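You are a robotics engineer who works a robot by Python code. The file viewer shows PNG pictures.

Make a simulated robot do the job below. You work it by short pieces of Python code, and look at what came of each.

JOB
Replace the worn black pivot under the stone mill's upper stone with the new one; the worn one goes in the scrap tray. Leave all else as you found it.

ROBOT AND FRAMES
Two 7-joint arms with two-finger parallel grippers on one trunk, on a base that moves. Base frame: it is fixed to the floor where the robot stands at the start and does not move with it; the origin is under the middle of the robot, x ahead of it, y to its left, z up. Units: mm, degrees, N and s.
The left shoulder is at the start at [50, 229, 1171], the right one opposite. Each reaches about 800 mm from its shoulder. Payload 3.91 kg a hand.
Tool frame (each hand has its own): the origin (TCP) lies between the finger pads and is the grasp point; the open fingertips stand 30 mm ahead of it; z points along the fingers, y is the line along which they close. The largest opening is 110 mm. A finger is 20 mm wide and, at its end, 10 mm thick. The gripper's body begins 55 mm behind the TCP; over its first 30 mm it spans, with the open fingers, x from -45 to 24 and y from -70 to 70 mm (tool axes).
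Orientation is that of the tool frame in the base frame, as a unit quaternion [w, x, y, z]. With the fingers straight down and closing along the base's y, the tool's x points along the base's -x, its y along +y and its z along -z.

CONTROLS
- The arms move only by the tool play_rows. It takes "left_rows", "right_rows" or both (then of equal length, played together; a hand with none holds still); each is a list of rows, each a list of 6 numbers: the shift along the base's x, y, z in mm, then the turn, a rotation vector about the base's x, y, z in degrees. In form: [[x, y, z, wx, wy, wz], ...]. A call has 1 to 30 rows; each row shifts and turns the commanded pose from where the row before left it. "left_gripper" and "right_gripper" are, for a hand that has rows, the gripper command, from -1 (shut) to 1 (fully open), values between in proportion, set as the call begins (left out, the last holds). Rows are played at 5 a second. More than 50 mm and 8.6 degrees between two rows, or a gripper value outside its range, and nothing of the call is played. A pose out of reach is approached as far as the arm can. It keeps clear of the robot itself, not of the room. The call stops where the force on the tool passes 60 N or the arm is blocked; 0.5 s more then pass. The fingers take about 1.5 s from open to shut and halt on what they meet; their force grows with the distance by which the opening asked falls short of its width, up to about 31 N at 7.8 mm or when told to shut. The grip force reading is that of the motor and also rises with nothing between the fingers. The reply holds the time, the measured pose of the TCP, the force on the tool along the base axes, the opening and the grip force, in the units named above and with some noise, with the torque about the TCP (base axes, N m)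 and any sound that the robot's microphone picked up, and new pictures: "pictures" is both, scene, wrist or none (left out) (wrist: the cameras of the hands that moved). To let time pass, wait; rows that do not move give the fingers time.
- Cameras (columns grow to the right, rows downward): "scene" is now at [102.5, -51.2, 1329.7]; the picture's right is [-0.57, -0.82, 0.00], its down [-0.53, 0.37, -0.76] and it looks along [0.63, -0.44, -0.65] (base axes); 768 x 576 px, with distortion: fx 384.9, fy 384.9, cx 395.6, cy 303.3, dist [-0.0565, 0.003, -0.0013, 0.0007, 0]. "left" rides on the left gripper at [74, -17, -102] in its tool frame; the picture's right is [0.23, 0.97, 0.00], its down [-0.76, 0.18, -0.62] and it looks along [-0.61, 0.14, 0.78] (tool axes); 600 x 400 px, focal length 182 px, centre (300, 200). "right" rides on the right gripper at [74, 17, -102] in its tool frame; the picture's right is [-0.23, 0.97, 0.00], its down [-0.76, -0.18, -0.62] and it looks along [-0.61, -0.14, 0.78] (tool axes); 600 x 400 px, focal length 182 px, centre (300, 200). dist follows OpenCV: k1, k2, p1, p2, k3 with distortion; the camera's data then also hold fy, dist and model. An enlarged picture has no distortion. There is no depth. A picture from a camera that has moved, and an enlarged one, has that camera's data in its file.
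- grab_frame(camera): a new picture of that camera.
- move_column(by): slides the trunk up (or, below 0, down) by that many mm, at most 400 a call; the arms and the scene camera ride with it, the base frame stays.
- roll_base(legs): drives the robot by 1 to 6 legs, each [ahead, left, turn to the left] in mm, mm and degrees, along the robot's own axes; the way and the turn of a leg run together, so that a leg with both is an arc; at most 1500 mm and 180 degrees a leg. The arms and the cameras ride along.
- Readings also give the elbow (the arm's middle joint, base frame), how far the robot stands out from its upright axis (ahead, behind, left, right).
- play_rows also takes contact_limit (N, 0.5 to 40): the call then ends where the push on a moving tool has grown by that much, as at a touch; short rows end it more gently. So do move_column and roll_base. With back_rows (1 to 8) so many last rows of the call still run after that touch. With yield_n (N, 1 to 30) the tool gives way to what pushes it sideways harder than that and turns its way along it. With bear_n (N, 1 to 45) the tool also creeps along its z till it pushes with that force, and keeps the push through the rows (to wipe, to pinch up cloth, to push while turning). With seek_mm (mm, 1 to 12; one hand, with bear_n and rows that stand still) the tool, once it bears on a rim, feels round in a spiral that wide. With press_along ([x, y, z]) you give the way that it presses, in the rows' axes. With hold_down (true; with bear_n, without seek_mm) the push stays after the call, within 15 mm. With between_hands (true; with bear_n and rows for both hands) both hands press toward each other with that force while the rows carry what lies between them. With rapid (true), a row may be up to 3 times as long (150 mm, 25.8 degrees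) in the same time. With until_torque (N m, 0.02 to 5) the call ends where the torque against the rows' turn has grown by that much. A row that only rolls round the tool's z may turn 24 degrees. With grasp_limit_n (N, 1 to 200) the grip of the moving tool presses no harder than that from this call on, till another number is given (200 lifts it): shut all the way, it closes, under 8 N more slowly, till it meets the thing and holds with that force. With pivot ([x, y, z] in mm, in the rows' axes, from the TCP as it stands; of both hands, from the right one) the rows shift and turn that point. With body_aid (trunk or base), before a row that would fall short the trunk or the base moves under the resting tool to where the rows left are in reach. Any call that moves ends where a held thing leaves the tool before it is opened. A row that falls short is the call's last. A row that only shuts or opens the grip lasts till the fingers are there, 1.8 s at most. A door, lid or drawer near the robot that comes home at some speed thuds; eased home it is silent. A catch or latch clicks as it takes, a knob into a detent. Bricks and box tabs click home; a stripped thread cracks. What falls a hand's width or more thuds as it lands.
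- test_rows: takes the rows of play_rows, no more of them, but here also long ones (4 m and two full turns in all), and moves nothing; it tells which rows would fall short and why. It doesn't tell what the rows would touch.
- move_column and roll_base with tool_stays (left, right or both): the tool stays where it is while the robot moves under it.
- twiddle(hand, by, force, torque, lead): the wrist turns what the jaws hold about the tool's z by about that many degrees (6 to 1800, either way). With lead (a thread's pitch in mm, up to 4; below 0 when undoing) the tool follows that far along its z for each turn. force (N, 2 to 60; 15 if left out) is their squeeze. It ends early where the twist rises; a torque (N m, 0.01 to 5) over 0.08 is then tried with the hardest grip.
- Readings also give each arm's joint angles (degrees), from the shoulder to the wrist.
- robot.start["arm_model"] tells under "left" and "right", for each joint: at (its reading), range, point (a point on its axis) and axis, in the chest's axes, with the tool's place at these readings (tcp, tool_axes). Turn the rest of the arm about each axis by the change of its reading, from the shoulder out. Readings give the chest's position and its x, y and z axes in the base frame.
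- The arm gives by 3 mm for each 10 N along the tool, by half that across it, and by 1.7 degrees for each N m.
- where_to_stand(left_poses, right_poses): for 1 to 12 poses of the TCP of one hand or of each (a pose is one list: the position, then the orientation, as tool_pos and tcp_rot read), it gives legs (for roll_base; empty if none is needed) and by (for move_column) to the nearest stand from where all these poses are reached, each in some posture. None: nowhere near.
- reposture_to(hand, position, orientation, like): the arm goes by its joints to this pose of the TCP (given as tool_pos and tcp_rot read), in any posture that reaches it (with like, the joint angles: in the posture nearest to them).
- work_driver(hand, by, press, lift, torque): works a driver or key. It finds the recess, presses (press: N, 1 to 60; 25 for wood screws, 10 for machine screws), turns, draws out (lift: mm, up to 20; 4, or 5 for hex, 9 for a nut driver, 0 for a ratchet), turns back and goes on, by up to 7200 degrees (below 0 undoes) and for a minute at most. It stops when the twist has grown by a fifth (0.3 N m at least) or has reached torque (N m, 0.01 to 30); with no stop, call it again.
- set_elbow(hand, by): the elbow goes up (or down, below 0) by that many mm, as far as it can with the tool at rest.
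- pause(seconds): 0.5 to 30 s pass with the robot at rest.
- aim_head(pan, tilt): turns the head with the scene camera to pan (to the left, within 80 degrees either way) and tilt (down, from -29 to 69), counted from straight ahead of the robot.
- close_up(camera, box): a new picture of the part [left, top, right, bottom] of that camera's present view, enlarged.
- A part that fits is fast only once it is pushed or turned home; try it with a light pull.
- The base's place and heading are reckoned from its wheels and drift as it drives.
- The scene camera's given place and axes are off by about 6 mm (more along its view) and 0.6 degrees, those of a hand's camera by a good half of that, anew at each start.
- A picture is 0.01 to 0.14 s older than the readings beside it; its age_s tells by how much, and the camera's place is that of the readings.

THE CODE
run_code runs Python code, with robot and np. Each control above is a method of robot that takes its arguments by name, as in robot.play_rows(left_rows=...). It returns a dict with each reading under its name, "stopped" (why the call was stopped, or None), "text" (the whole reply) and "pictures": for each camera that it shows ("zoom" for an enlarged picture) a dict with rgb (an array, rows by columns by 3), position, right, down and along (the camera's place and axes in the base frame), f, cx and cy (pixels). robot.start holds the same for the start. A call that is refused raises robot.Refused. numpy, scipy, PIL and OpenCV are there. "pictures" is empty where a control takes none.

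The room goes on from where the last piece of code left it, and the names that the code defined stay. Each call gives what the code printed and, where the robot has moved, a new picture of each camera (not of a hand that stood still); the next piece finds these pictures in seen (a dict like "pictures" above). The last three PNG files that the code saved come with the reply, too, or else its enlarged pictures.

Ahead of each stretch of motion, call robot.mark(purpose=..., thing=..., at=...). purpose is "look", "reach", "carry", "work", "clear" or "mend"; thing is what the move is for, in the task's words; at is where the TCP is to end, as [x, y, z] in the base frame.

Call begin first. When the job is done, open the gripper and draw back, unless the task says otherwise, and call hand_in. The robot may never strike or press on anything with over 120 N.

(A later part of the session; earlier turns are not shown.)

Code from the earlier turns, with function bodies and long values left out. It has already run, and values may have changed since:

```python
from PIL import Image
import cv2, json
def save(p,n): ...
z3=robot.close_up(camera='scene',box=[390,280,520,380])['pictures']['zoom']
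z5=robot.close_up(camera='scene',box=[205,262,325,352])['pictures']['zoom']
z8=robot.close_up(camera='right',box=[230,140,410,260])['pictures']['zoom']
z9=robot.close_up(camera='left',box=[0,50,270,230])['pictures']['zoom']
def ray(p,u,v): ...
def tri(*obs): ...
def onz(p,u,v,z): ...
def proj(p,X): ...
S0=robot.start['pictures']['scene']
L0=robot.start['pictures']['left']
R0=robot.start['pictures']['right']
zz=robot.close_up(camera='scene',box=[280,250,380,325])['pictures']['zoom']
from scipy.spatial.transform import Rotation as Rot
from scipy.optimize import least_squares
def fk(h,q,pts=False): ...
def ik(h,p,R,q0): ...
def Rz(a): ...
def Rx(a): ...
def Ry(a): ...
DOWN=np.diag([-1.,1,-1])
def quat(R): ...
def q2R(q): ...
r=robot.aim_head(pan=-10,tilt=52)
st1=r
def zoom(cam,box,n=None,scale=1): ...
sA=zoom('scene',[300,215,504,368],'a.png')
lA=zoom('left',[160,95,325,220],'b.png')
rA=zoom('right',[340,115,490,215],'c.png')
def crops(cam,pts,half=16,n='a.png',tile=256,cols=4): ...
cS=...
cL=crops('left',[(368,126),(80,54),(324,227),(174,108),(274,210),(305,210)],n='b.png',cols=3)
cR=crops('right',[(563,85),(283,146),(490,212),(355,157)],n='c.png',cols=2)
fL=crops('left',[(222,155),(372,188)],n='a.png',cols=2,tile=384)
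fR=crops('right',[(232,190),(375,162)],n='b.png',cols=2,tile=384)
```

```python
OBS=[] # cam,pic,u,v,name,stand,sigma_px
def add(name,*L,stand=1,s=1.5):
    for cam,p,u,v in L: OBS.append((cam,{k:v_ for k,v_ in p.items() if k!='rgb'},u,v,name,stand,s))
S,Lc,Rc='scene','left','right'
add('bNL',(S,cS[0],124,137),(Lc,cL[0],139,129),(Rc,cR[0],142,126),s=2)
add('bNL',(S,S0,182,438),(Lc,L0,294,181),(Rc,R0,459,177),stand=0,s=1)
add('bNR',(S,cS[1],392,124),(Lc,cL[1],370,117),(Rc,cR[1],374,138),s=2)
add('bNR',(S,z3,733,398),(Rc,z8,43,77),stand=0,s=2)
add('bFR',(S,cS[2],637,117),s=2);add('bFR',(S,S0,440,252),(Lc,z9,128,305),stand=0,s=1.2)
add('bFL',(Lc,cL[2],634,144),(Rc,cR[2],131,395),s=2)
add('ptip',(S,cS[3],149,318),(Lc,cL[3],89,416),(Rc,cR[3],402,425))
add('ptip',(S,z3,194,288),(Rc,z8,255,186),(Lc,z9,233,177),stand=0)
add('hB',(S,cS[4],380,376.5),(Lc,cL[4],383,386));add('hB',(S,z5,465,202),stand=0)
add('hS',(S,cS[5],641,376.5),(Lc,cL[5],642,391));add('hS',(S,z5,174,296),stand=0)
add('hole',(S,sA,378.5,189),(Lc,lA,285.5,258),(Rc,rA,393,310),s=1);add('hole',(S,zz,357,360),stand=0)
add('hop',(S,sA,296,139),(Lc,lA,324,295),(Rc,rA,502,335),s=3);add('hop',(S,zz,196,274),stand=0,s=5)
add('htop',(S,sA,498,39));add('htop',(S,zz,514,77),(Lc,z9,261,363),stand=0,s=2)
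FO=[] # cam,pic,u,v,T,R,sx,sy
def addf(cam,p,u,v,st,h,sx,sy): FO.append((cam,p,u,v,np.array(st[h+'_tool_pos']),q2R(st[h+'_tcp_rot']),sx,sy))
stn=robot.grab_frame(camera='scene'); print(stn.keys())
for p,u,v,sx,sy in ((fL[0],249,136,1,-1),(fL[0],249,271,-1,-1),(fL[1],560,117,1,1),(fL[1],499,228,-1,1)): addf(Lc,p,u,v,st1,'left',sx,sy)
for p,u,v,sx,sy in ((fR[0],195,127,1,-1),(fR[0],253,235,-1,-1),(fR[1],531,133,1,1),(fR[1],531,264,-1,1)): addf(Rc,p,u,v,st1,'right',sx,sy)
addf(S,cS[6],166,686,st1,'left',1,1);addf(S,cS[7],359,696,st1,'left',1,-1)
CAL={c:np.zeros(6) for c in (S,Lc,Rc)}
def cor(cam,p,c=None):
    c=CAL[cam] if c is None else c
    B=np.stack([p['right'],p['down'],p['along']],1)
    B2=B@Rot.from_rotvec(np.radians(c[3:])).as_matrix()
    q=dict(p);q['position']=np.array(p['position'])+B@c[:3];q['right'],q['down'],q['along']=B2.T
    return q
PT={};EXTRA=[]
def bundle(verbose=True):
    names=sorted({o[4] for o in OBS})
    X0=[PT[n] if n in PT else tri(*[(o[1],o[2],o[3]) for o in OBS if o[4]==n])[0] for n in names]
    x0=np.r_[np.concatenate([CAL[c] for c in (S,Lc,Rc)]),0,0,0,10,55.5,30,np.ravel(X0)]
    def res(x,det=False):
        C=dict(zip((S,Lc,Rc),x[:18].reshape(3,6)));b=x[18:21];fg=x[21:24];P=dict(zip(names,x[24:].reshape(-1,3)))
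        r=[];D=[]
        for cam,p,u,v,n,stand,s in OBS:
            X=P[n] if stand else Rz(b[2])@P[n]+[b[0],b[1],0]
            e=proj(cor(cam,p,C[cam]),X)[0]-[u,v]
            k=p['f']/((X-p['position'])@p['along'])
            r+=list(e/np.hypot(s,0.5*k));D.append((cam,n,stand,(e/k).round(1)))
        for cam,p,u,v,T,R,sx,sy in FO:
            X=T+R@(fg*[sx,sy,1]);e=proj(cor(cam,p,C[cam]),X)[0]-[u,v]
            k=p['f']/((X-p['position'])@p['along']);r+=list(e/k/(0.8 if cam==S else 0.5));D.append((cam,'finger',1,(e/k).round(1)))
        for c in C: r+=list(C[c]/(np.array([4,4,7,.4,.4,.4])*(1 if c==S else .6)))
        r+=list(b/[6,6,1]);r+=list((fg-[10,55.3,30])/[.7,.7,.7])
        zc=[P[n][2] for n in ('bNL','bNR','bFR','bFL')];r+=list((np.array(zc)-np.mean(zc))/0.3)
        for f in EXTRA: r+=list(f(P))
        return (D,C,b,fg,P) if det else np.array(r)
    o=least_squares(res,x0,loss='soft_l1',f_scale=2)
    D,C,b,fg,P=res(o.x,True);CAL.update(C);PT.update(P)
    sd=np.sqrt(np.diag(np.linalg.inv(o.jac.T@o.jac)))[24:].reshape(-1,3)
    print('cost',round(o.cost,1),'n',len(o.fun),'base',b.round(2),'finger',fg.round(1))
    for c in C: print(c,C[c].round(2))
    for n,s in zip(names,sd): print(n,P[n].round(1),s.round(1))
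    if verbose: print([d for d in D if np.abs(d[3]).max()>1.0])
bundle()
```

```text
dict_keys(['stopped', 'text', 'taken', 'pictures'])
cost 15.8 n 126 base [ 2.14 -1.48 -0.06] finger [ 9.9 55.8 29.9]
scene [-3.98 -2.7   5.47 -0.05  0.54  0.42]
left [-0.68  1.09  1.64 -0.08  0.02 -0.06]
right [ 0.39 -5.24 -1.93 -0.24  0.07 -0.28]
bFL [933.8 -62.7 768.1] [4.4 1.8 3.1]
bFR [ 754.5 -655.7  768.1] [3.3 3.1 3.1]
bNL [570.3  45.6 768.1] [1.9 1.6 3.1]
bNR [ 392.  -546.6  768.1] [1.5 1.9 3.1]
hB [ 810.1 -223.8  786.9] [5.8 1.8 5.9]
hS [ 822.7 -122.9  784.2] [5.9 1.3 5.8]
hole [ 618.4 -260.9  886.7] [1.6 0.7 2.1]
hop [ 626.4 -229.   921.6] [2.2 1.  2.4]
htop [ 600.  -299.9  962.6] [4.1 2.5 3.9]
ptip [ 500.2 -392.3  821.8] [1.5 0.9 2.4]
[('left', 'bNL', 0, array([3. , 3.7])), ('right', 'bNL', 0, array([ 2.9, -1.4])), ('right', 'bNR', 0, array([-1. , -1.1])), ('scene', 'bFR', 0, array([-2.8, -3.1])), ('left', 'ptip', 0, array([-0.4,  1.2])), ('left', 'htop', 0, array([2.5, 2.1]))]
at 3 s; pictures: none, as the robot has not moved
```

```python
C0=PT['hole'].copy()
sAc,lAc,rAc=cor(S,sA),cor(Lc,lA),cor(Rc,rA)
def axdist(p,u,v,c):
    o,d=ray(p,u,v);n=np.array([-d[1],d[0]]);n/=np.linalg.norm(n)
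    t=((c[:2]-o[:2])@d[:2])/(d[:2]@d[:2])
    return round(float((o[:2]-c[:2])@n),1),round(float(o[2]+t*d[2]),1)
def oncyl(p,u,v,c,R):
    o,d=ray(p,u,v);w=o[:2]-c[:2];a=d[:2]@d[:2];b=w@d[:2];t=(-b-np.sqrt(b*b-a*(w@w-R*R)))/a
    return (o+t*d).round(1)
print('stone',axdist(sAc,224.5,205,C0),axdist(sAc,532,198,C0),axdist(sAc,236,305,C0),axdist(sAc,519,300,C0),axdist(lAc,388,235,C0),axdist(rAc,470,201,C0))
print('basin',axdist(sAc,117,320,C0),axdist(sAc,636,320,C0),axdist(lAc,459,210,C0),axdist(lAc,166,112,C0))
print('handle',axdist(sAc,462,66,PT['htop']),axdist(sAc,529,72,PT['htop']),axdist(sAc,457,165,PT['htop']),axdist(sAc,515,172,PT['htop']))
print('hopper',axdist(sAc,228,145,PT['hop']),axdist(sAc,364,140,PT['hop']))
for R in (60,61):
  print('seam',oncyl(sAc,378,380,C0,R),oncyl(lAc,330,150,C0,R),oncyl(rAc,350,172,C0,R),'top',oncyl(sAc,378,309,C0,R))
def circ(c,R,z,n=120):
    a=np.linspace(0,2*np.pi,n);return np.stack([c[0]+R*np.cos(a),c[1]+R*np.sin(a),np.full(n,z)],1)
def over(p,sets,n,sc=1):
    im=cv2.resize(p['rgb'],None,fx=sc,fy=sc,interpolation=cv2.INTER_CUBIC).copy()
    for X in sets:
        for u,v in proj(p,X):
            if abs(u)<5000 and abs(v)<5000: cv2.circle(im,(int(round((u+.5)*sc-.5)),int(round((v+.5)*sc-.5))),1,(255,0,0),-1)
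    Image.fromarray(im).save(n)
sets=[circ(C0,60,884.7),circ(C0,60,836),circ(C0,113,808),circ(C0,7.5,886.7,20)]
over(sAc,sets,'a.png');over(lAc,sets,'b.png');over(rAc,sets,'c.png')
hd=-16.9;N=Rz(hd)@[1,0,0];U=Rz(hd)@[0,1,0];Z=np.array([0,0,1.])
for n in PT: print(n,round((PT[n]-C0)@N,1),round((PT[n]-C0)@U,1))
```

```text
stone (62.2, 885.8) (-61.7, 892.8) (61.8, 822.0) (-62.3, 829.2) (61.4, 818.8) (62.8, 861.3)
basin (112.7, 837.8) (-112.0, 843.7) (113.7, 793.8) (-106.8, 874.2)
handle (12.9, 949.2) (-12.0, 949.2) (11.8, 897.3) (-11.4, 896.4)
hopper (25.8, 921.9) (-26.1, 921.7)
seam [ 565.2 -233.1  837.9] [ 566.9 -230.1  832.3] [ 559.6 -248.9  830.3] top [ 565.5 -232.6  883.7]
seam [ 564.3 -232.6  839.3] [ 566.1 -229.4  834.4] [ 558.4 -249.5  831.7] top [ 564.6 -232.1  885. ]
bFL 244.2 281.3
bFR 245.0 -338.1
bNL -135.1 279.3
bNR -133.6 -339.1
hB 172.6 91.2
hS 155.4 191.5
hole 0.0 0.0
hop -1.6 32.9
htop -6.3 -42.7
ptip -74.8 -160.1
at 3 s; pictures: a.png, b.png, c.png
```

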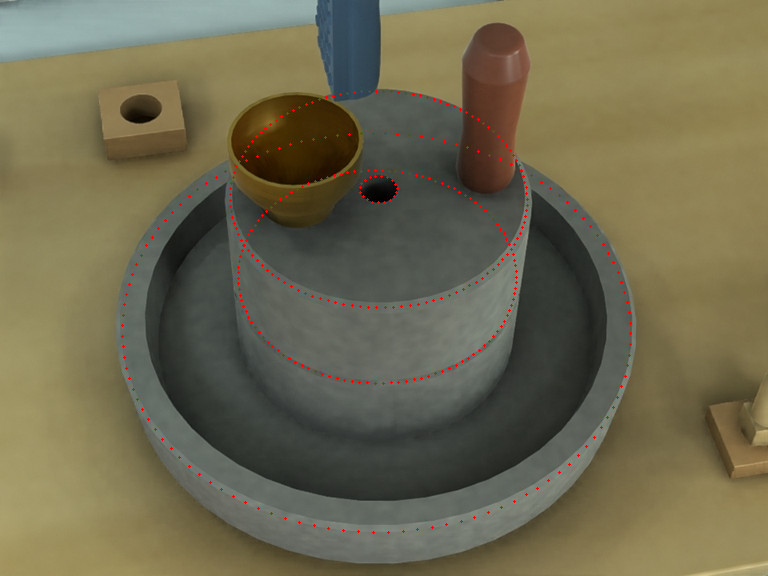

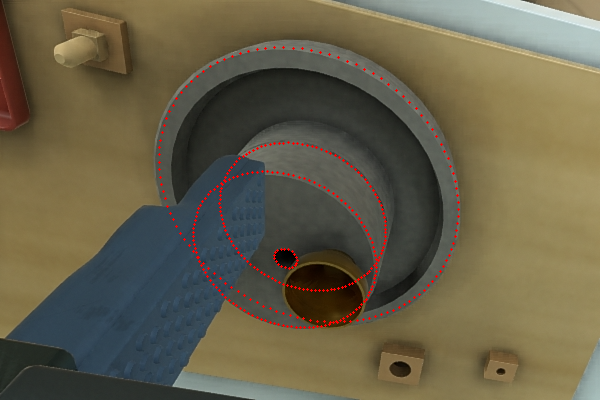

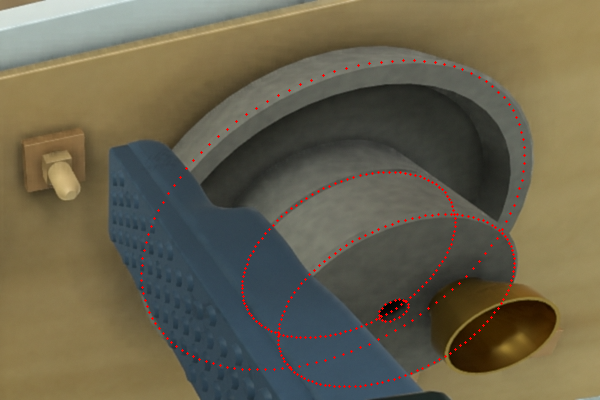

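```python
from scipy.spatial.transform import Slerp
from scipy.interpolate import PchipInterpolator
last=st1
def pose(h,st=None):
    st=st or last;return np.array(st[h+'_tool_pos'],float),q2R(st[h+'_tcp_rot'])
def W(n,u,z,c=None):
    c=C0 if c is None else c
    return np.array([c[0],c[1],0])+n*N+u*U+z*Z
def spline(start,wps,n,ts=None,ease=True):
    P=np.array([start[0]]+[w[0] for w in wps]);Rs=Rot.from_matrix([start[1]]+[w[1] for w in wps])
    if ts is None:
        d=[max(np.linalg.norm(P[i+1]-P[i]),5.8*np.degrees((Rs[i+1]*Rs[i].inv()).magnitude()),1e-3) for i in range(len(P)-1)]
        ts=np.r_[0,np.cumsum(d)]/sum(d);ts[-1]=1
    s=np.linspace(0,1,n+1)
    if ease: s=0.4*s+0.6*(0.5-0.5*np.cos(np.pi*s))
    s=np.clip(s,0,1)
    p=PchipInterpolator(ts,P)(s);R=Slerp(ts,Rs)(s)
    return [list(map(float,np.r_[p[i+1]-p[i],np.degrees((R[i+1]*R[i].inv()).as_rotvec())])) for i in range(n)]
def mx(rows): a=np.array(rows);return np.linalg.norm(a[:,:3],axis=1).max().round(1),np.linalg.norm(a[:,3:],axis=1).max().round(1)
def grip(g): return float(-1+2*g/110)
def L3(x): return [float(v) for v in x]
def rel(p): p=np.array(p);return np.array([(p-C0)@N,(p-C0)@U,p[2]]).round(1)
def nuz(f): f=np.array(f);return np.array([f@N,f@U,f[2]]).round(2)
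def show(r,hs=('left','right')):
    print('t',r.get('t'),'stopped:',r['stopped'])
    for h in hs:
        print(' ',h,'nuz',rel(r[h+'_tool_pos']),'F',nuz(r[h+'_wrist_force']),'T',nuz(r[h+'_wrist_torque']),'gap',r[h+'_finger_gap'],'gf',r[h+'_gripper_force'],'q',r[h+'_joint angles'])
    known=('t:','left_','right_','trunk','robot x','stands','chest','head pan')
    for l in r['text'].splitlines():
        if not l.startswith(known) or 'mean' in l: print('  >',l)
def play(**k):
    global last
    r=robot.play_rows(**k);last=r;show(r,[h for h in ('left','right') if h+'_rows' in k]);return r
th=25
RL=Rz(hd)@Rx(-th)@Rz(90)@DOWN; RR=Rz(hd)@Rx(th)@Rz(-90)@DOWN
lr=spline(pose('left'),[(W(0,90,940),RL)],16)
rr=spline(pose('right'),[(W(0,-90,940),RR)],16)
print(mx(lr),mx(rr))
def seg(a,b): return L3(np.r_[b-a,0,0,0])
def chain(P): return [seg(P[i],P[i+1]) for i in range(len(P)-1)]
l2=chain([W(0,90,940),W(0,72,888),W(0,66,888),W(0,66,945),W(0,276,945),W(0,276,819)])
r2=chain([W(0,-90,940),W(0,-72,888),W(0,-66,888),W(0,-66,945),W(0,144,945),W(0,144,819)])
print(robot.test_rows(left_rows=lr+l2,right_rows=rr+r2)['text'])
```

```text
(np.float64(20.1), np.float64(7.7)) (np.float64(28.3), np.float64(7.7))
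every row is in reach
at 3 s; pictures: scene
```

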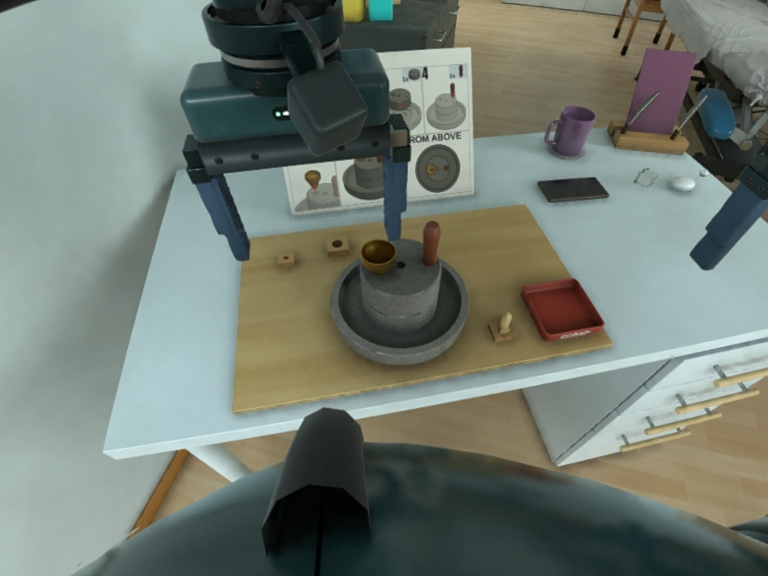

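```python
robot.mark(purpose='reach',thing='upper stone',at=L3(W(0,-72,888)))
r=play(left_rows=lr,right_rows=rr,left_gripper=grip(70),right_gripper=grip(70));st2=r
for h,R in (('left',RL),('right',RR)): print(np.degrees(Rot.from_matrix(pose(h)[1]@R.T).as_rotvec()).round(2))
print(r['chest position'],r['robot x, y, heading'])
```

```text
t 6.7 stopped: None
  left nuz [ -1.5  89.4 940.7] F [ 0.47 -0.17  0.4 ] T [-0.    0.01 -0.02] gap 70.2 gf 0.0 q [85.5, 22.1, -94.3, 82.6, -79.7, 62.1, -33.3]
  right nuz [ 4.000e-01 -9.030e+01  9.422e+02] F [-0.58 -0.49  0.7 ] T [-0.02 -0.02  0.  ] gap 70.1 gf 0.1 q [60.1, 43.3, -56.2, 89.2, -92.2, 85.6, -51.6]
  > left joints allow a turn about the tool's z of: [140.0, -210.0]
  > right joints allow a turn about the tool's z of: [220.0, -120.0]
[-0.16  0.33 -0.17]
[ 0.01 -0.16 -0.05]
[160.3, -22.4, 1171.6] [157.8, -21.6, -16.8]
at 7 s; pictures: scene, right, left
```

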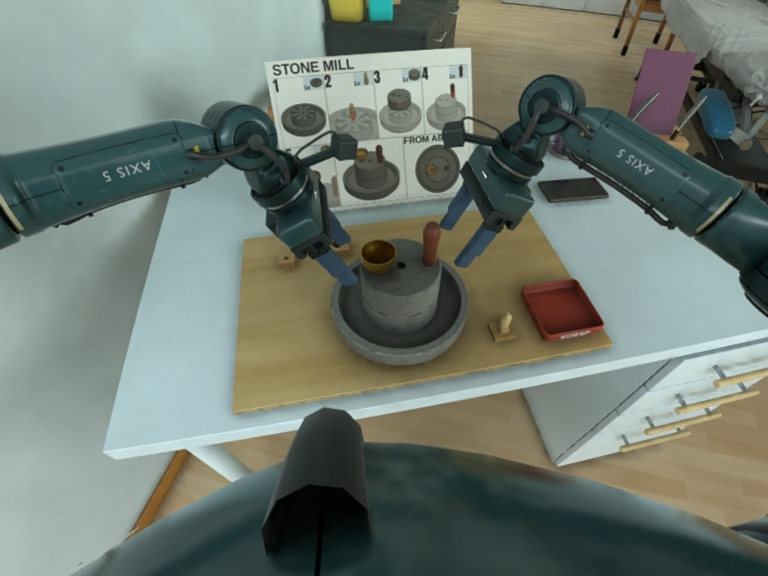

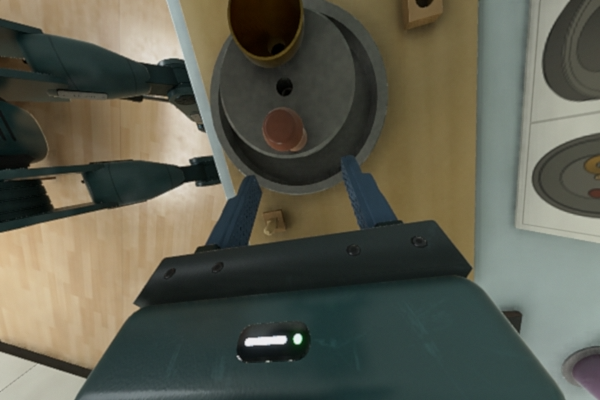

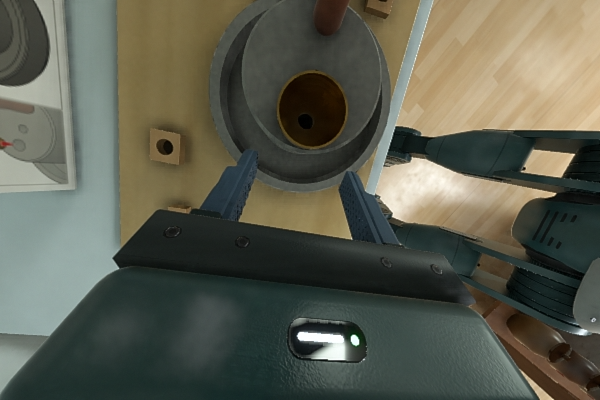

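```python
S2,L2,R2=seen['scene'],seen['left'],seen['right']
rB=zoom('right',[170,0,440,180]);lB=zoom('left',[180,0,450,180])
sets=[circ(C0,62,884.7),circ(C0,7.5,886.7,20),circ(PT['hop'],26,PT['hop'][2],40),[PT['htop']]]
over(cor(Rc,rB),sets,'a.png',2);over(cor(Lc,lB),sets,'b.png',2)
cR2=crops('right',[(284,87),(283,130),(272,225)],n='c1.png',cols=3,tile=320)
cL2=crops('left',[(164,146)],n='c2.png',cols=3,tile=320)
Image.fromarray(np.vstack([cR2[0]['rgb'],cL2[0]['rgb']])).save('c.png')
import os;os.remove('c1.png');os.remove('c2.png')
```

```text
at 7 s; pictures: a.png, b.png, c.png
```

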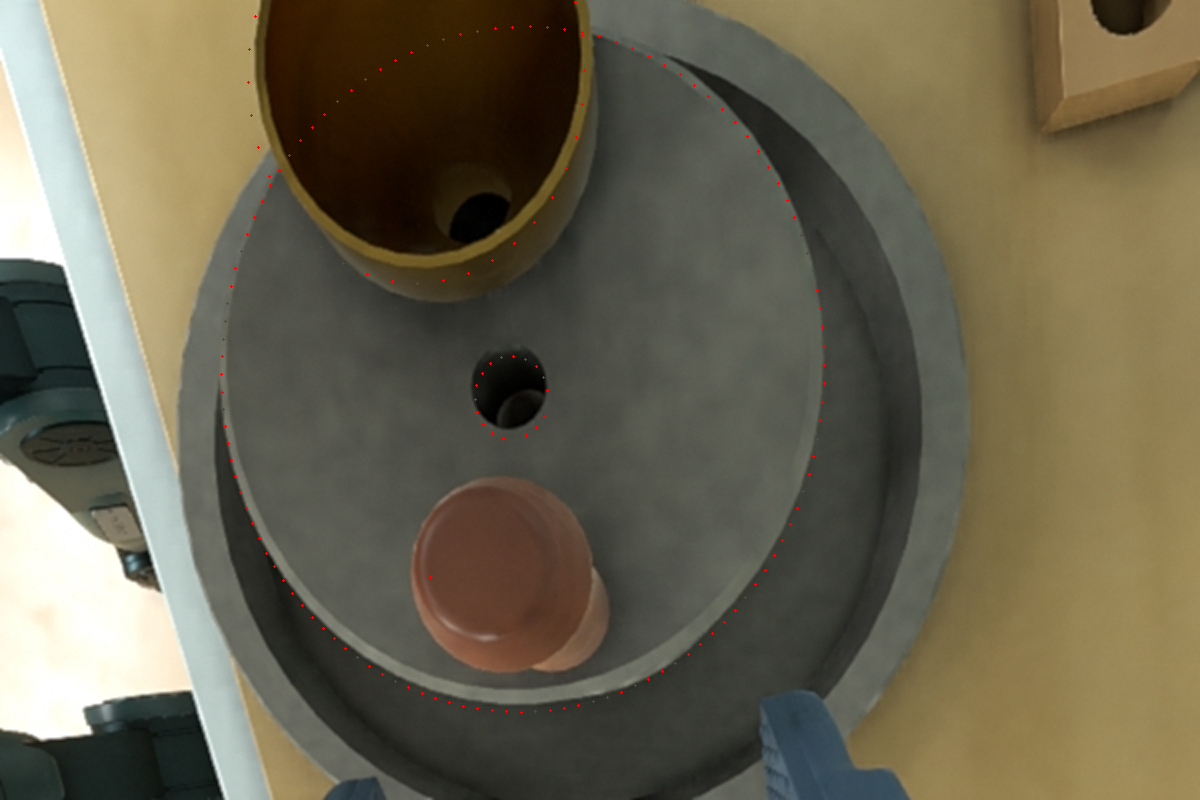

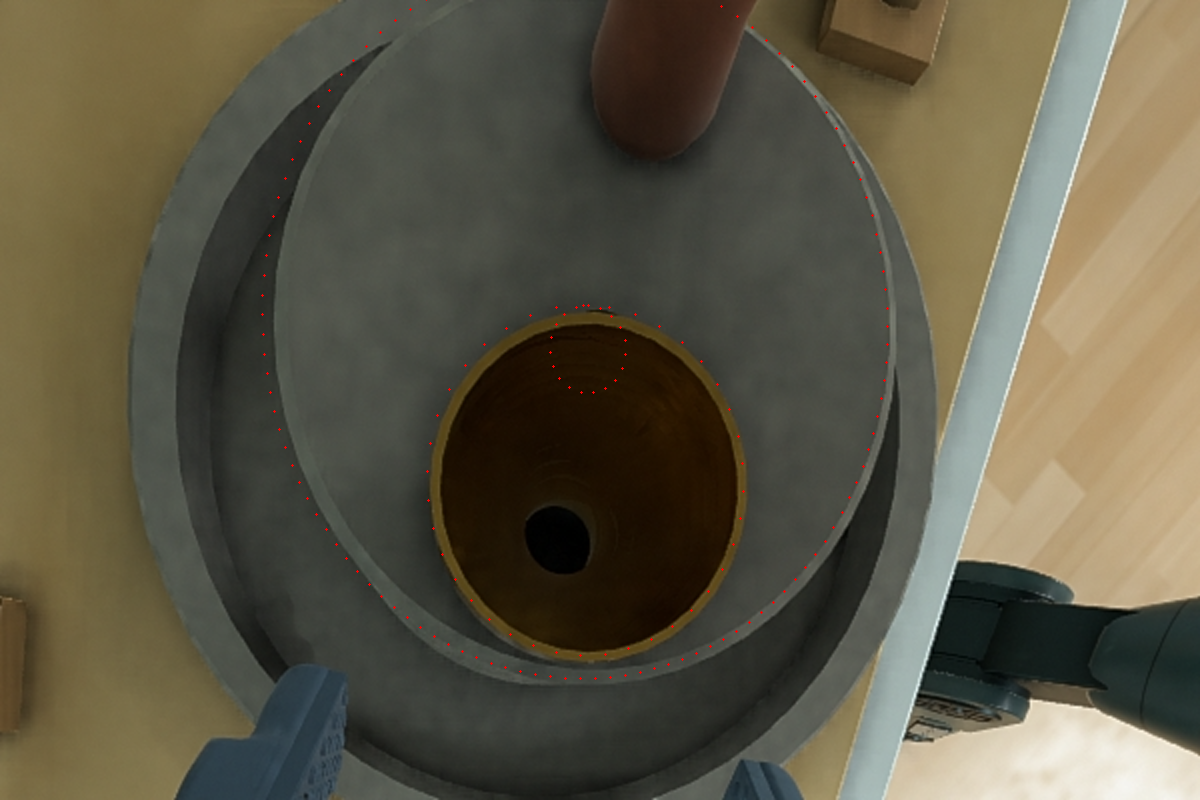

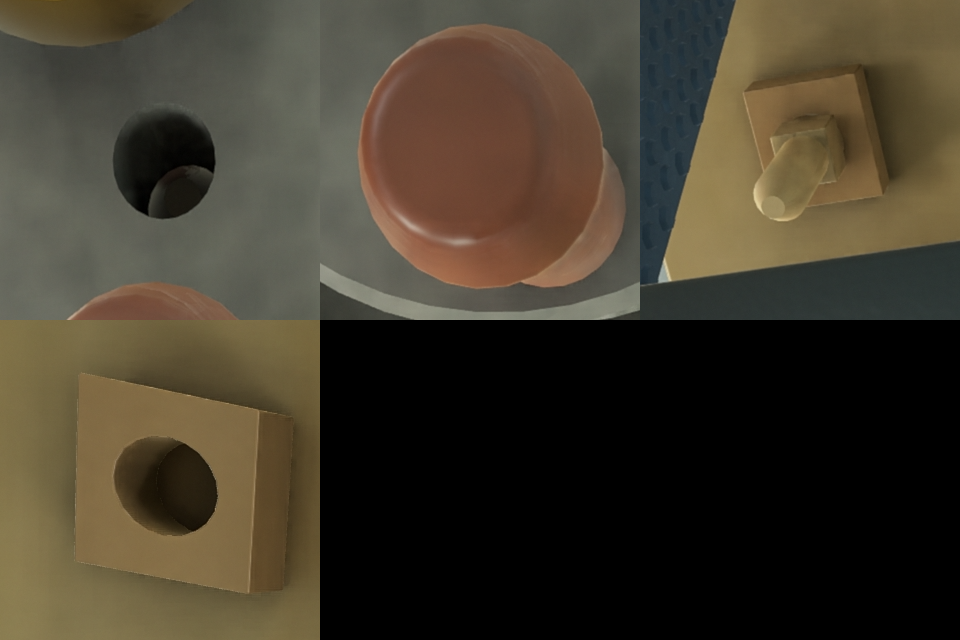

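```python
add('hole',(Rc,cR2[0],164,161));add('htop',(Rc,cR2[1],456,141),s=4);add('ptip',(Rc,cR2[2],773,207));add('hB',(Lc,cL2[0],166,166))
def fitcirc(p,pts,z):
    X=np.array([onz(p,u,v,z) for u,v in pts])[:,:2]
    o=least_squares(lambda x:np.linalg.norm(X-x[:2],axis=1)-x[2],np.r_[X.mean(0),30]);return o.x.round(2),np.abs(o.fun).max().round(2)
ptsL=[(275/2,320/2),(300/2,172/2),(896/2,320/2),(570/2,685/2),(745/2,25/2),(317/2,500/2),(830/2,540/2)]
c,e=fitcirc(cor(Lc,lB),ptsL,884.7);print(c,e)
u,v=proj(cor(Lc,lB),[c[0],c[1],886.7])[0];add('hole',(Lc,lB,u,v),s=1)
bundle()
C0=PT['hole'].copy();print(rel(pose('left')[0]),rel(pose('right')[0]))
```

```text
[ 616.6  -259.57   61.81] 0.94
cost 22.4 n 136 base [ 1.6  -1.48 -0.04] finger [ 9.8 55.7 29.4]
scene [-3.82 -3.75  5.88 -0.14  0.46  0.28]
left [-1.08  1.51  1.52 -0.01  0.15 -0.16]
right [-0.11 -4.88 -1.7  -0.27  0.24 -0.38]
bFL [932.2 -61.3 769.3] [2.7 1.3 1.7]
bFR [ 754.5 -652.7  769.3] [2.3 2.5 1.7]
bNL [569.1  45.7 769.4] [1.1 1.  1.7]
bNR [ 392.9 -545.7  769.3] [0.8 1.4 1.7]
hB [ 808.7 -222.6  787.8] [1.8 0.7 3. ]
hS [ 822.8 -121.9  783.7] [5.2 0.8 5.2]
hole [ 618.  -259.8  887.5] [0.5 0.4 1.1]
hop [ 626.3 -228.2  922.1] [1.8 0.8 2. ]
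htop [ 605.4 -301.8  958.7] [0.6 0.5 1.2]
ptip [ 500.8 -391.7  822.3] [0.5 0.5 1.3]
[('left', 'bNL', 0, array([2.9, 3.3])), ('right', 'bNL', 0, array([ 2.8, -1.8])), ('right', 'bNR', 1, array([0.9, 1.1])), ('right', 'bNR', 0, array([-1.2, -1.2])), ('scene', 'bFR', 0, array([-3.4, -3.3])), ('left', 'htop', 0, array([4.4, 2.3]))]
[-9.000e-01  8.850e+01  9.407e+02] [  1.1 -91.2 942.2]
at 7 s; pictures: none, as the robot has not moved
```

```python
robot.mark(purpose='reach',thing='upper stone',at=L3(W(0,-72,888)))
lr=spline(pose('left'),[(W(0,76,888),RL)],5);rr=spline(pose('right'),[(W(0,-76,888),RR)],5)
r=play(left_rows=lr,right_rows=rr)
Z6=[0.]*6
if r['stopped'] is None and max(np.linalg.norm(r['left_wrist_force']),np.linalg.norm(r['right_wrist_force']))<8:
    piv=L3((pose('left')[0]-pose('right')[0])/2)
    r=play(left_rows=[Z6]*4,right_rows=[Z6]*4,between_hands=True,bear_n=32,pivot=piv)
    print(r['text'])
```

```text
t 8.2 stopped: None
  left nuz [-1.000e-01  7.530e+01  8.872e+02] F [0.45 0.24 0.3 ] T [-0.03 -0.02 -0.02] gap 70.2 gf 0.0 q [80.6, 18.6, -96.7, 78.3, -83.5, 57.3, -34.0]
  right nuz [-1.000e-01 -7.540e+01  8.883e+02] F [-0.23  0.77  0.2 ] T [0.02 0.02 0.01] gap 70.1 gf 0.0 q [55.7, 40.7, -58.8, 86.9, -96.0, 79.9, -53.2]
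  > left joints allow a turn about the tool's z of: [130.0, -210.0]
  > right joints allow a turn about the tool's z of: [220.0, -120.0]
t 9.3 stopped: None
  left nuz [  1.   70.2 887.3] F [-3.54 28.5   2.8 ] T [ 0.64  0.07 -0.57] gap 71.1 gf 3.1 q [80.9, 16.5, -96.9, 76.3, -83.5, 59.3, -34.0]
  right nuz [ 5.000e-01 -7.120e+01  8.878e+02] F [ -1.94 -30.06   2.8 ] T [-0.67 -0.2   0.48] gap 70.8 gf 3.4 q [56.9, 39.3, -59.7, 86.2, -97.6, 81.5, -51.8]
  > left_mean force: [2.1, 14.54, 2.17]
  > right_mean force: [-6.17, -15.49, 1.77]
  > left joints allow a turn about the tool's z of: [130.0, -210.0]
  > right joints allow a turn about the tool's z of: [220.0, -120.0]
t: 9.3
left_tool_pos: [639.4, -193.0, 887.3]
left_tcp_rot: [-0.16, -0.582, 0.789, -0.119]
left_wrist_force: [4.9, 28.3, 2.8]
left_mean force: [2.1, 14.54, 2.17]
left_wrist_torque: [0.63, -0.12, -0.57]
left_finger_gap: 71.1
left_gripper_force: 3.1
left_joint angles: [80.9, 16.5, -96.9, 76.3, -83.5, 59.3, -34.0]
left_elbow: [580.0, 160.9, 1121.4]
right_tool_pos: [597.8, -328.1, 887.8]
right_tcp_rot: [-0.118, 0.787, 0.585, 0.156]
right_wrist_force: [-10.6, -28.2, 2.8]
right_mean force: [-6.17, -15.49, 1.77]
right_wrist_torque: [-0.7, 0.0, 0.48]
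right_finger_gap: 70.8
right_gripper_force: 3.4
right_joint angles: [56.9, 39.3, -59.7, 86.2, -97.6, 81.5, -51.8]
right_elbow: [294.0, -495.4, 1043.3]
left joints allow a turn about the tool's z of: [130.0, -210.0]
right joints allow a turn about the tool's z of: [220.0, -120.0]
trunk travel left (down, up): [-391.0, 112.0]
robot x, y, heading: [157.7, -21.6, -16.8]
stands out: [565.0, 295.0, 363.0, 486.0]
chest position: [160.2, -22.2, 1172.6]
chest axes: [[0.9566, -0.2914, 0.0011], [0.2914, 0.9566, 0.0001], [-0.0011, 0.0002, 1.0]]
head pan, tilt: [-10.1, 52.0]
at 9 s; pictures: scene, right, left
```

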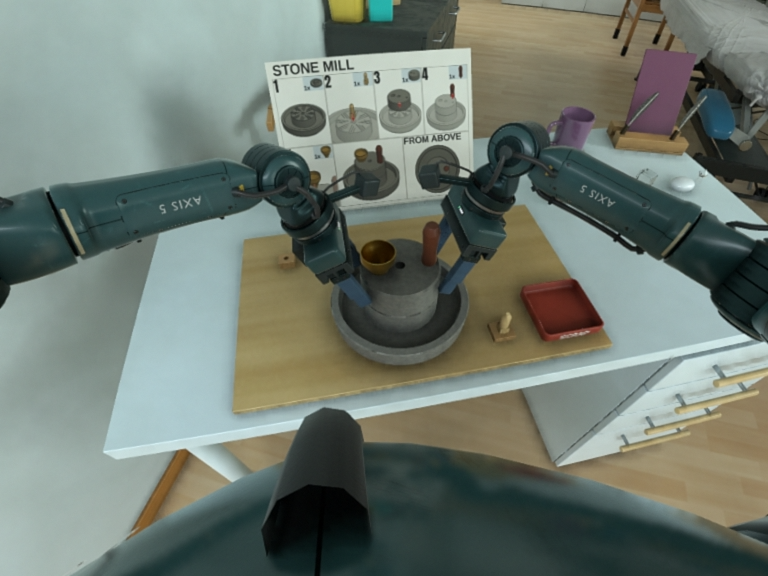

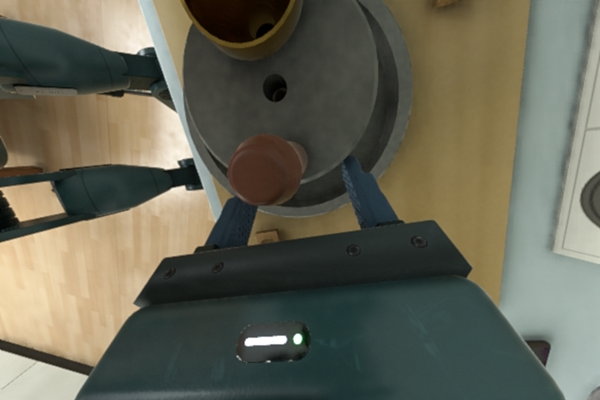

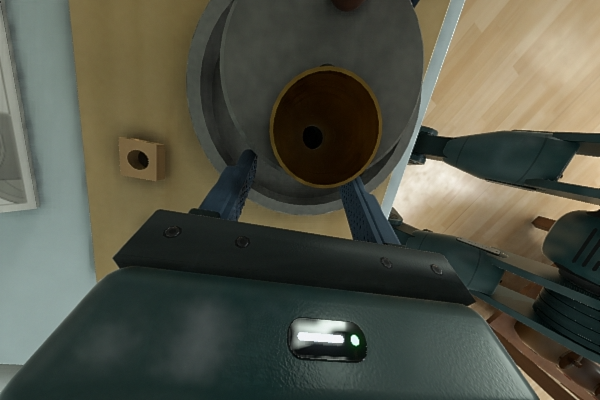

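```python
st3=last
def dev(): return [nuz(np.degrees(Rot.from_matrix(pose(h)[1]@R.T).as_rotvec())) for h,R in (('left',RL),('right',RR))]
print(dev())
ref_r=zoom('right',[160,0,430,180]);ref_l=zoom('left',[180,20,450,200]);ref_s=zoom('scene',[300,195,504,348])
ref_rh=zoom('right',[225,55,325,122])
robot.mark(purpose='carry',thing='upper stone',at=L3(W(0,137,819)))
dz=[2,3,4,4,2]
r=play(left_rows=[[0,0,d,0,0,-0.3 if i<3 else 0] for i,d in enumerate(dz)]+[Z6]*2,right_rows=[[0,0,d,0,0,0.3 if i<3 else 0] for i,d in enumerate(dz)]+[Z6]*2,between_hands=True,bear_n=35)
print(dev());st4=r
a=zoom('right',[160,0,430,180]);b=zoom('left',[180,20,450,200]);c=zoom('scene',[300,195,504,348])
Image.fromarray(np.vstack([np.hstack([ref_r['rgb'],a['rgb']]),np.hstack([ref_l['rgb'],b['rgb']])])).save('a.png')
Image.fromarray(np.hstack([ref_s['rgb'],c['rgb']])).save('b.png')
```

```text
[array([ 2.01, -0.09, -0.25]), array([-2.44,  0.18,  0.19])]
t 10.8 stopped: None
  left nuz [  3.2  70.8 895.2] F [-1.91 34.85 -8.9 ] T [ 1.   -0.01 -0.33] gap 71.8 gf 4.9 q [82.3, 15.7, -97.0, 75.9, -83.4, 61.4, -33.6]
  right nuz [  2.  -69.6 898.3] F [  1.09 -33.85  -6.1 ] T [-0.95  0.03  0.1 ] gap 71.7 gf 4.7 q [58.4, 39.0, -59.9, 86.8, -97.7, 83.2, -50.4]
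  > left_mean force: [8.0, 33.87, -9.67]
  > right_mean force: [-8.5, -33.26, -6.23]
  > left joints allow a turn about the tool's z of: [130.0, -210.0]
  > right joints allow a turn about the tool's z of: [220.0, -120.0]
[array([ 3.95,  0.11, -0.67]), array([-3.42,  0.6 ,  0.31])]
at 11 s; pictures: scene, right, left, a.png, b.png
```

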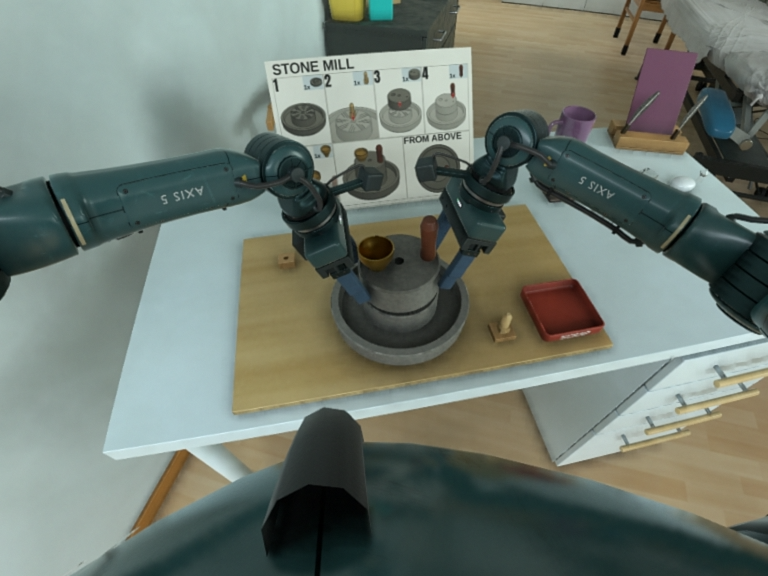

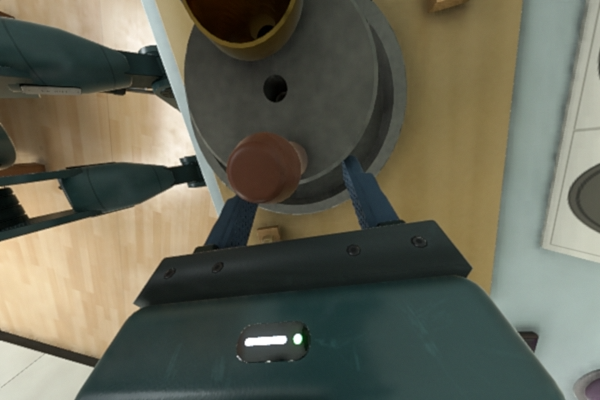

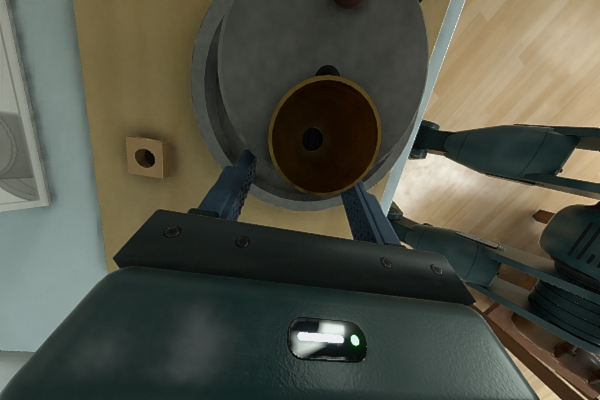

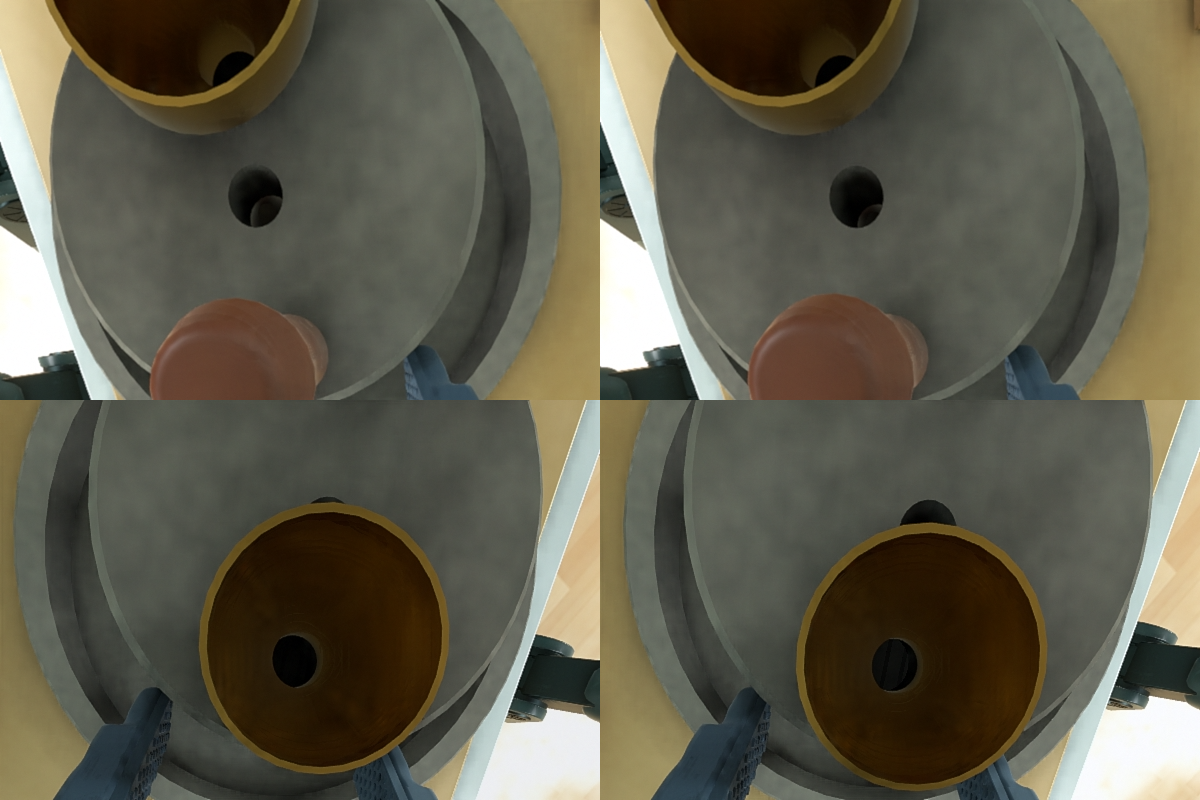

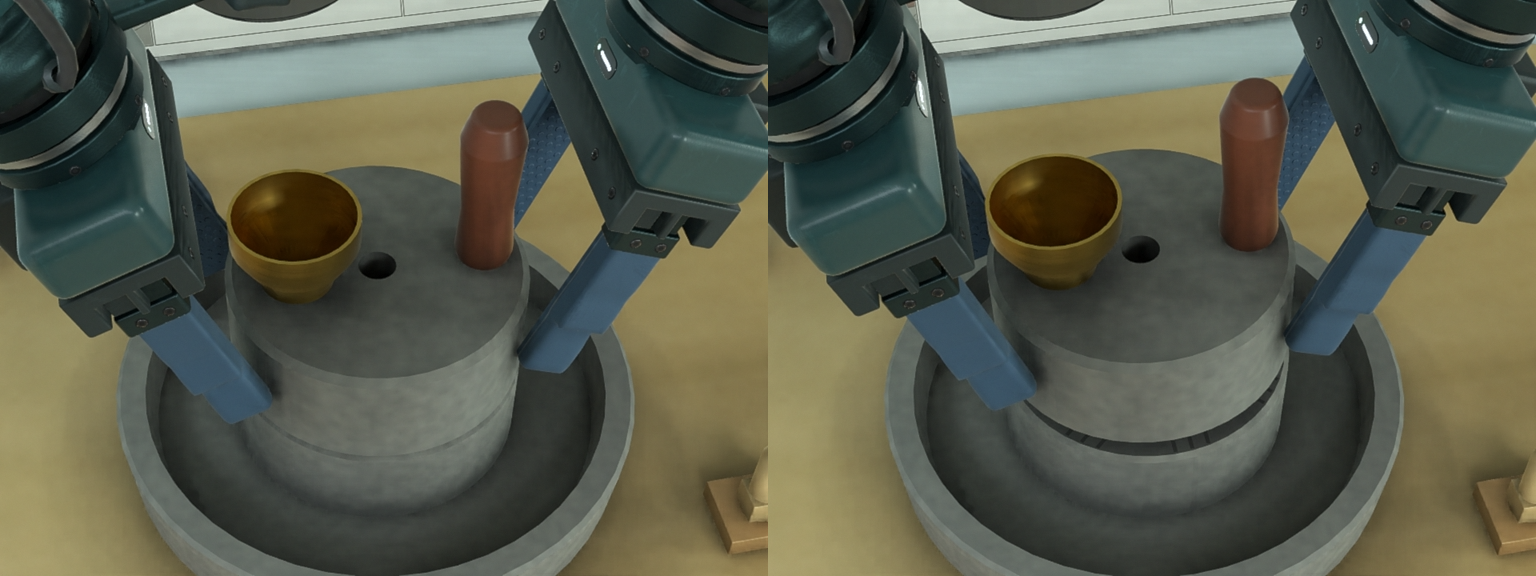

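```python
def row(n=0,u=0,z=0,rot=(0,0,0)): return L3(np.r_[n*N+u*U+z*Z,rot[0]*N+rot[1]*U+rot[2]*Z])
dz=[3,6,9,11,10,6,3]
lr=[row(-0.7 if i<2 else 0,0,d+(1.2 if i<2 else 0)) for i,d in enumerate(dz)]
rr=[row(-0.5 if i<2 else 0,0,d) for i,d in enumerate(dz)]
r=play(left_rows=lr,right_rows=rr,between_hands=True,bear_n=35);st5=r
print(dev())
a=zoom('right',[160,0,430,180]);b=zoom('left',[180,20,450,200]);c=zoom('scene',[300,195,504,348],'b.png')
Image.fromarray(np.vstack([np.hstack([ref_r['rgb'],a['rgb']]),np.hstack([ref_l['rgb'],b['rgb']])])).save('a.png')
```

```text
t 12.7 stopped: None
  left nuz [  3.   68.9 945.3] F [-1.48 35.82 -7.  ] T [ 1.05 -0.08 -0.14] gap 72.1 gf 6.0 q [86.9, 16.7, -94.5, 78.8, -81.3, 65.5, -30.9]
  right nuz [  2.7 -69.5 944.8] F [  1.66 -35.03  -8.7 ] T [-0.98  0.04 -0.12] gap 77.7 gf 23.7 q [62.6, 39.5, -58.4, 89.2, -95.2, 87.9, -46.7]
  > left joints allow a turn about the tool's z of: [140.0, -210.0]
  > right joints allow a turn about the tool's z of: [220.0, -120.0]
[array([ 3.74, -0.09, -0.3 ]), array([-3.33,  0.65, -0.27])]
at 13 s; pictures: scene, right, left, b.png, a.png
```

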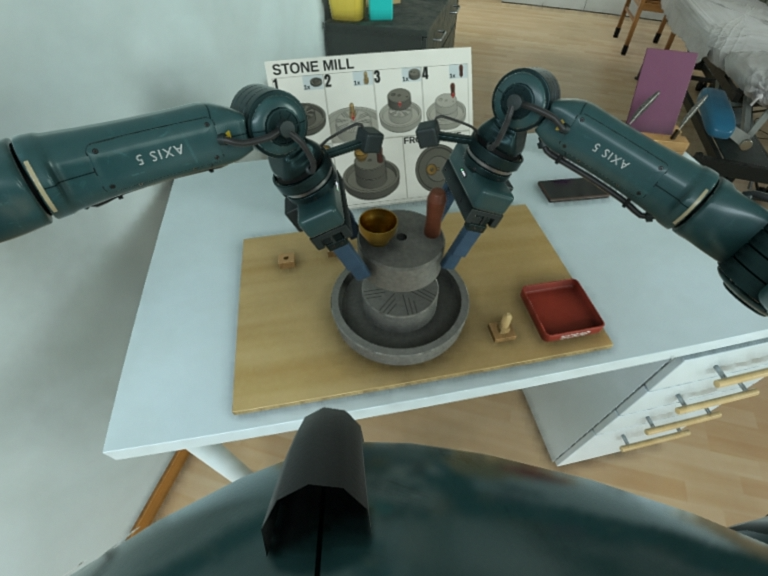

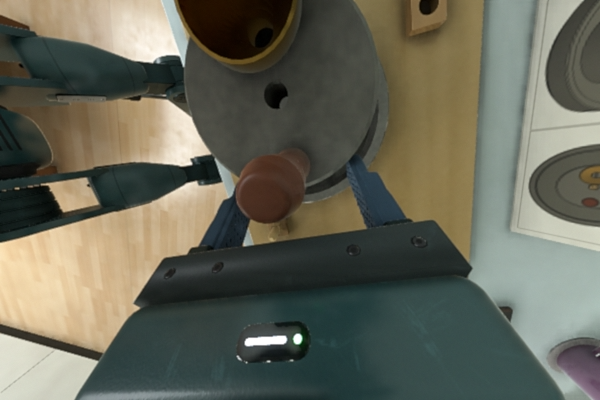

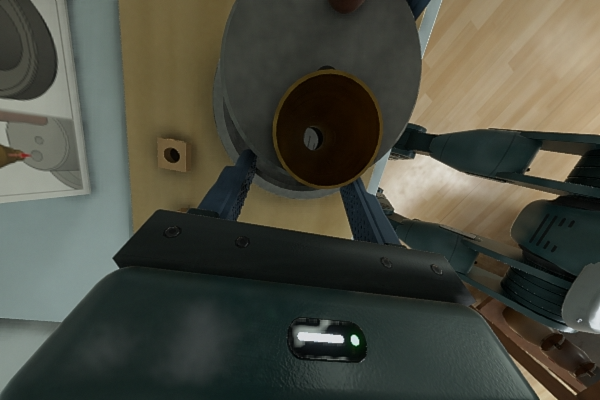

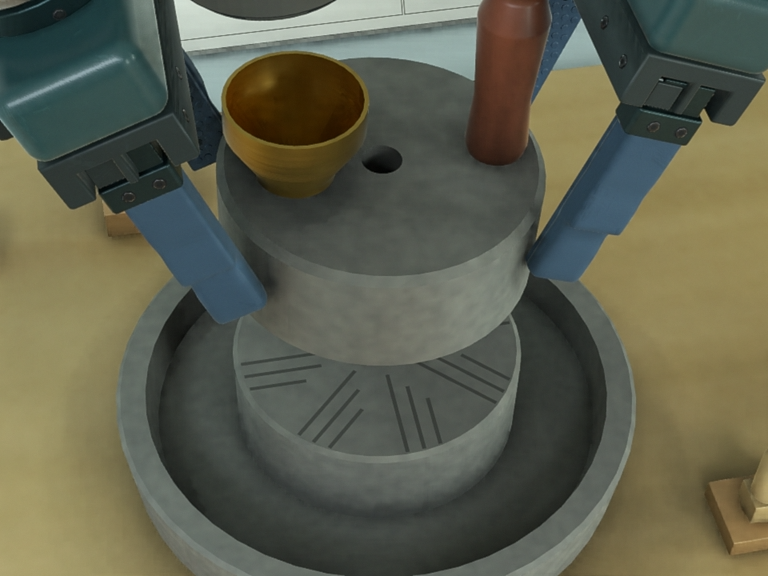

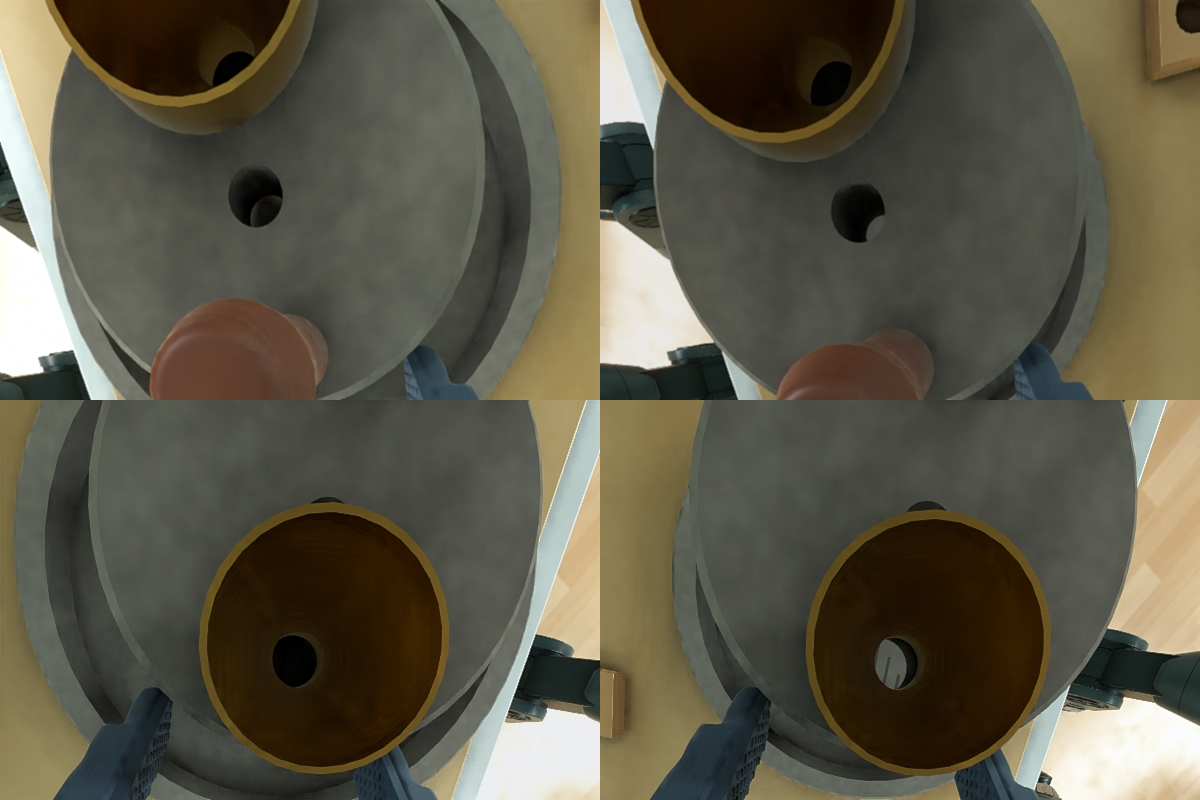

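```python
print('ref hole',rel(tri((cor(S,ref_s),378,265.5),(cor(Rc,ref_r),256,196.5))[0]),tri((cor(S,ref_s),378,265.5),(cor(Rc,ref_r),256,196.5))[1])
print('now hole',rel(tri((cor(S,c),382,160),(cor(Rc,a),258,213))[0]),tri((cor(S,c),382,160),(cor(Rc,a),258,213))[1])
print('ref hop',rel(tri((cor(S,ref_s),294.5,216),(cor(Lc,ref_l),324.5,238))[0]))
print('now hop',rel(tri((cor(S,c),295.5,99),(cor(Lc,b),329,243))[0]))
print(last['chest position'],last['chest axes'])
```

```text
ref hole [  1.3   0.  886.6] [0.4, 0.4]
now hole [  2.3  -1.  942.6] [0.0, 0.0]
ref hop [8.000e-01 3.090e+01 9.209e+02]
now hop [4.000e-01 2.970e+01 9.782e+02]
[160.9, -22.9, 1172.8] [[0.9566, -0.2913, -0.0013], [0.2913, 0.9566, 0.0002], [0.0012, -0.0006, 1.0]]
at 13 s; pictures: none, as the robot has not moved
```

```python
I3=np.eye(3)
robot.mark(purpose='carry',thing='upper stone',at=L3(W(0,140,820)))
rows=spline((W(0,0,945),I3),[(W(0,110,943),I3),(W(0,192,902),I3),(W(0,209,852),I3),(W(0,209,828),I3)],15)
print(mx(rows))
rows+= [row(z=-d) for d in (4,3,2.5,2,1)]+[Z6]*2
r=play(left_rows=rows,right_rows=rows,between_hands=True,bear_n=35);st6=r
print(dev())
c=zoom('scene',[210,215,470,410],'b.png')
```

```text
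(np.float64(27.4), np.float64(0.0))
t 16.2 stopped: stopped in row 12 (right hand): the held thing left the tool; the commanded pose is now the measured one
  left nuz [ -1.2 261.4 905.9] F [-0.34  0.42  0.  ] T [-0.05 -0.    0.01] gap 70.0 gf 0.0 q [79.9, 45.1, -91.7, 88.3, -78.5, 65.5, -52.2]
  right nuz [  1.  116.9 903.5] F [-1.04 -0.   -0.5 ] T [-0.01  0.01  0.01] gap 83.8 gf 0.0 q [63.8, 14.4, -67.4, 77.3, -104.5, 79.2, -35.3]
  > left joints allow a turn about the tool's z of: [120.0, -230.0]
  > right joints allow a turn about the tool's z of: [230.0, -130.0]
  > stopped in row 12 (right hand): the held thing left the tool; the commanded pose is now the measured one
[array([ 1.57, -0.2 , -0.84]), array([-1.42,  0.45,  0.81])]
at 16 s; pictures: scene, right, left, b.png
```

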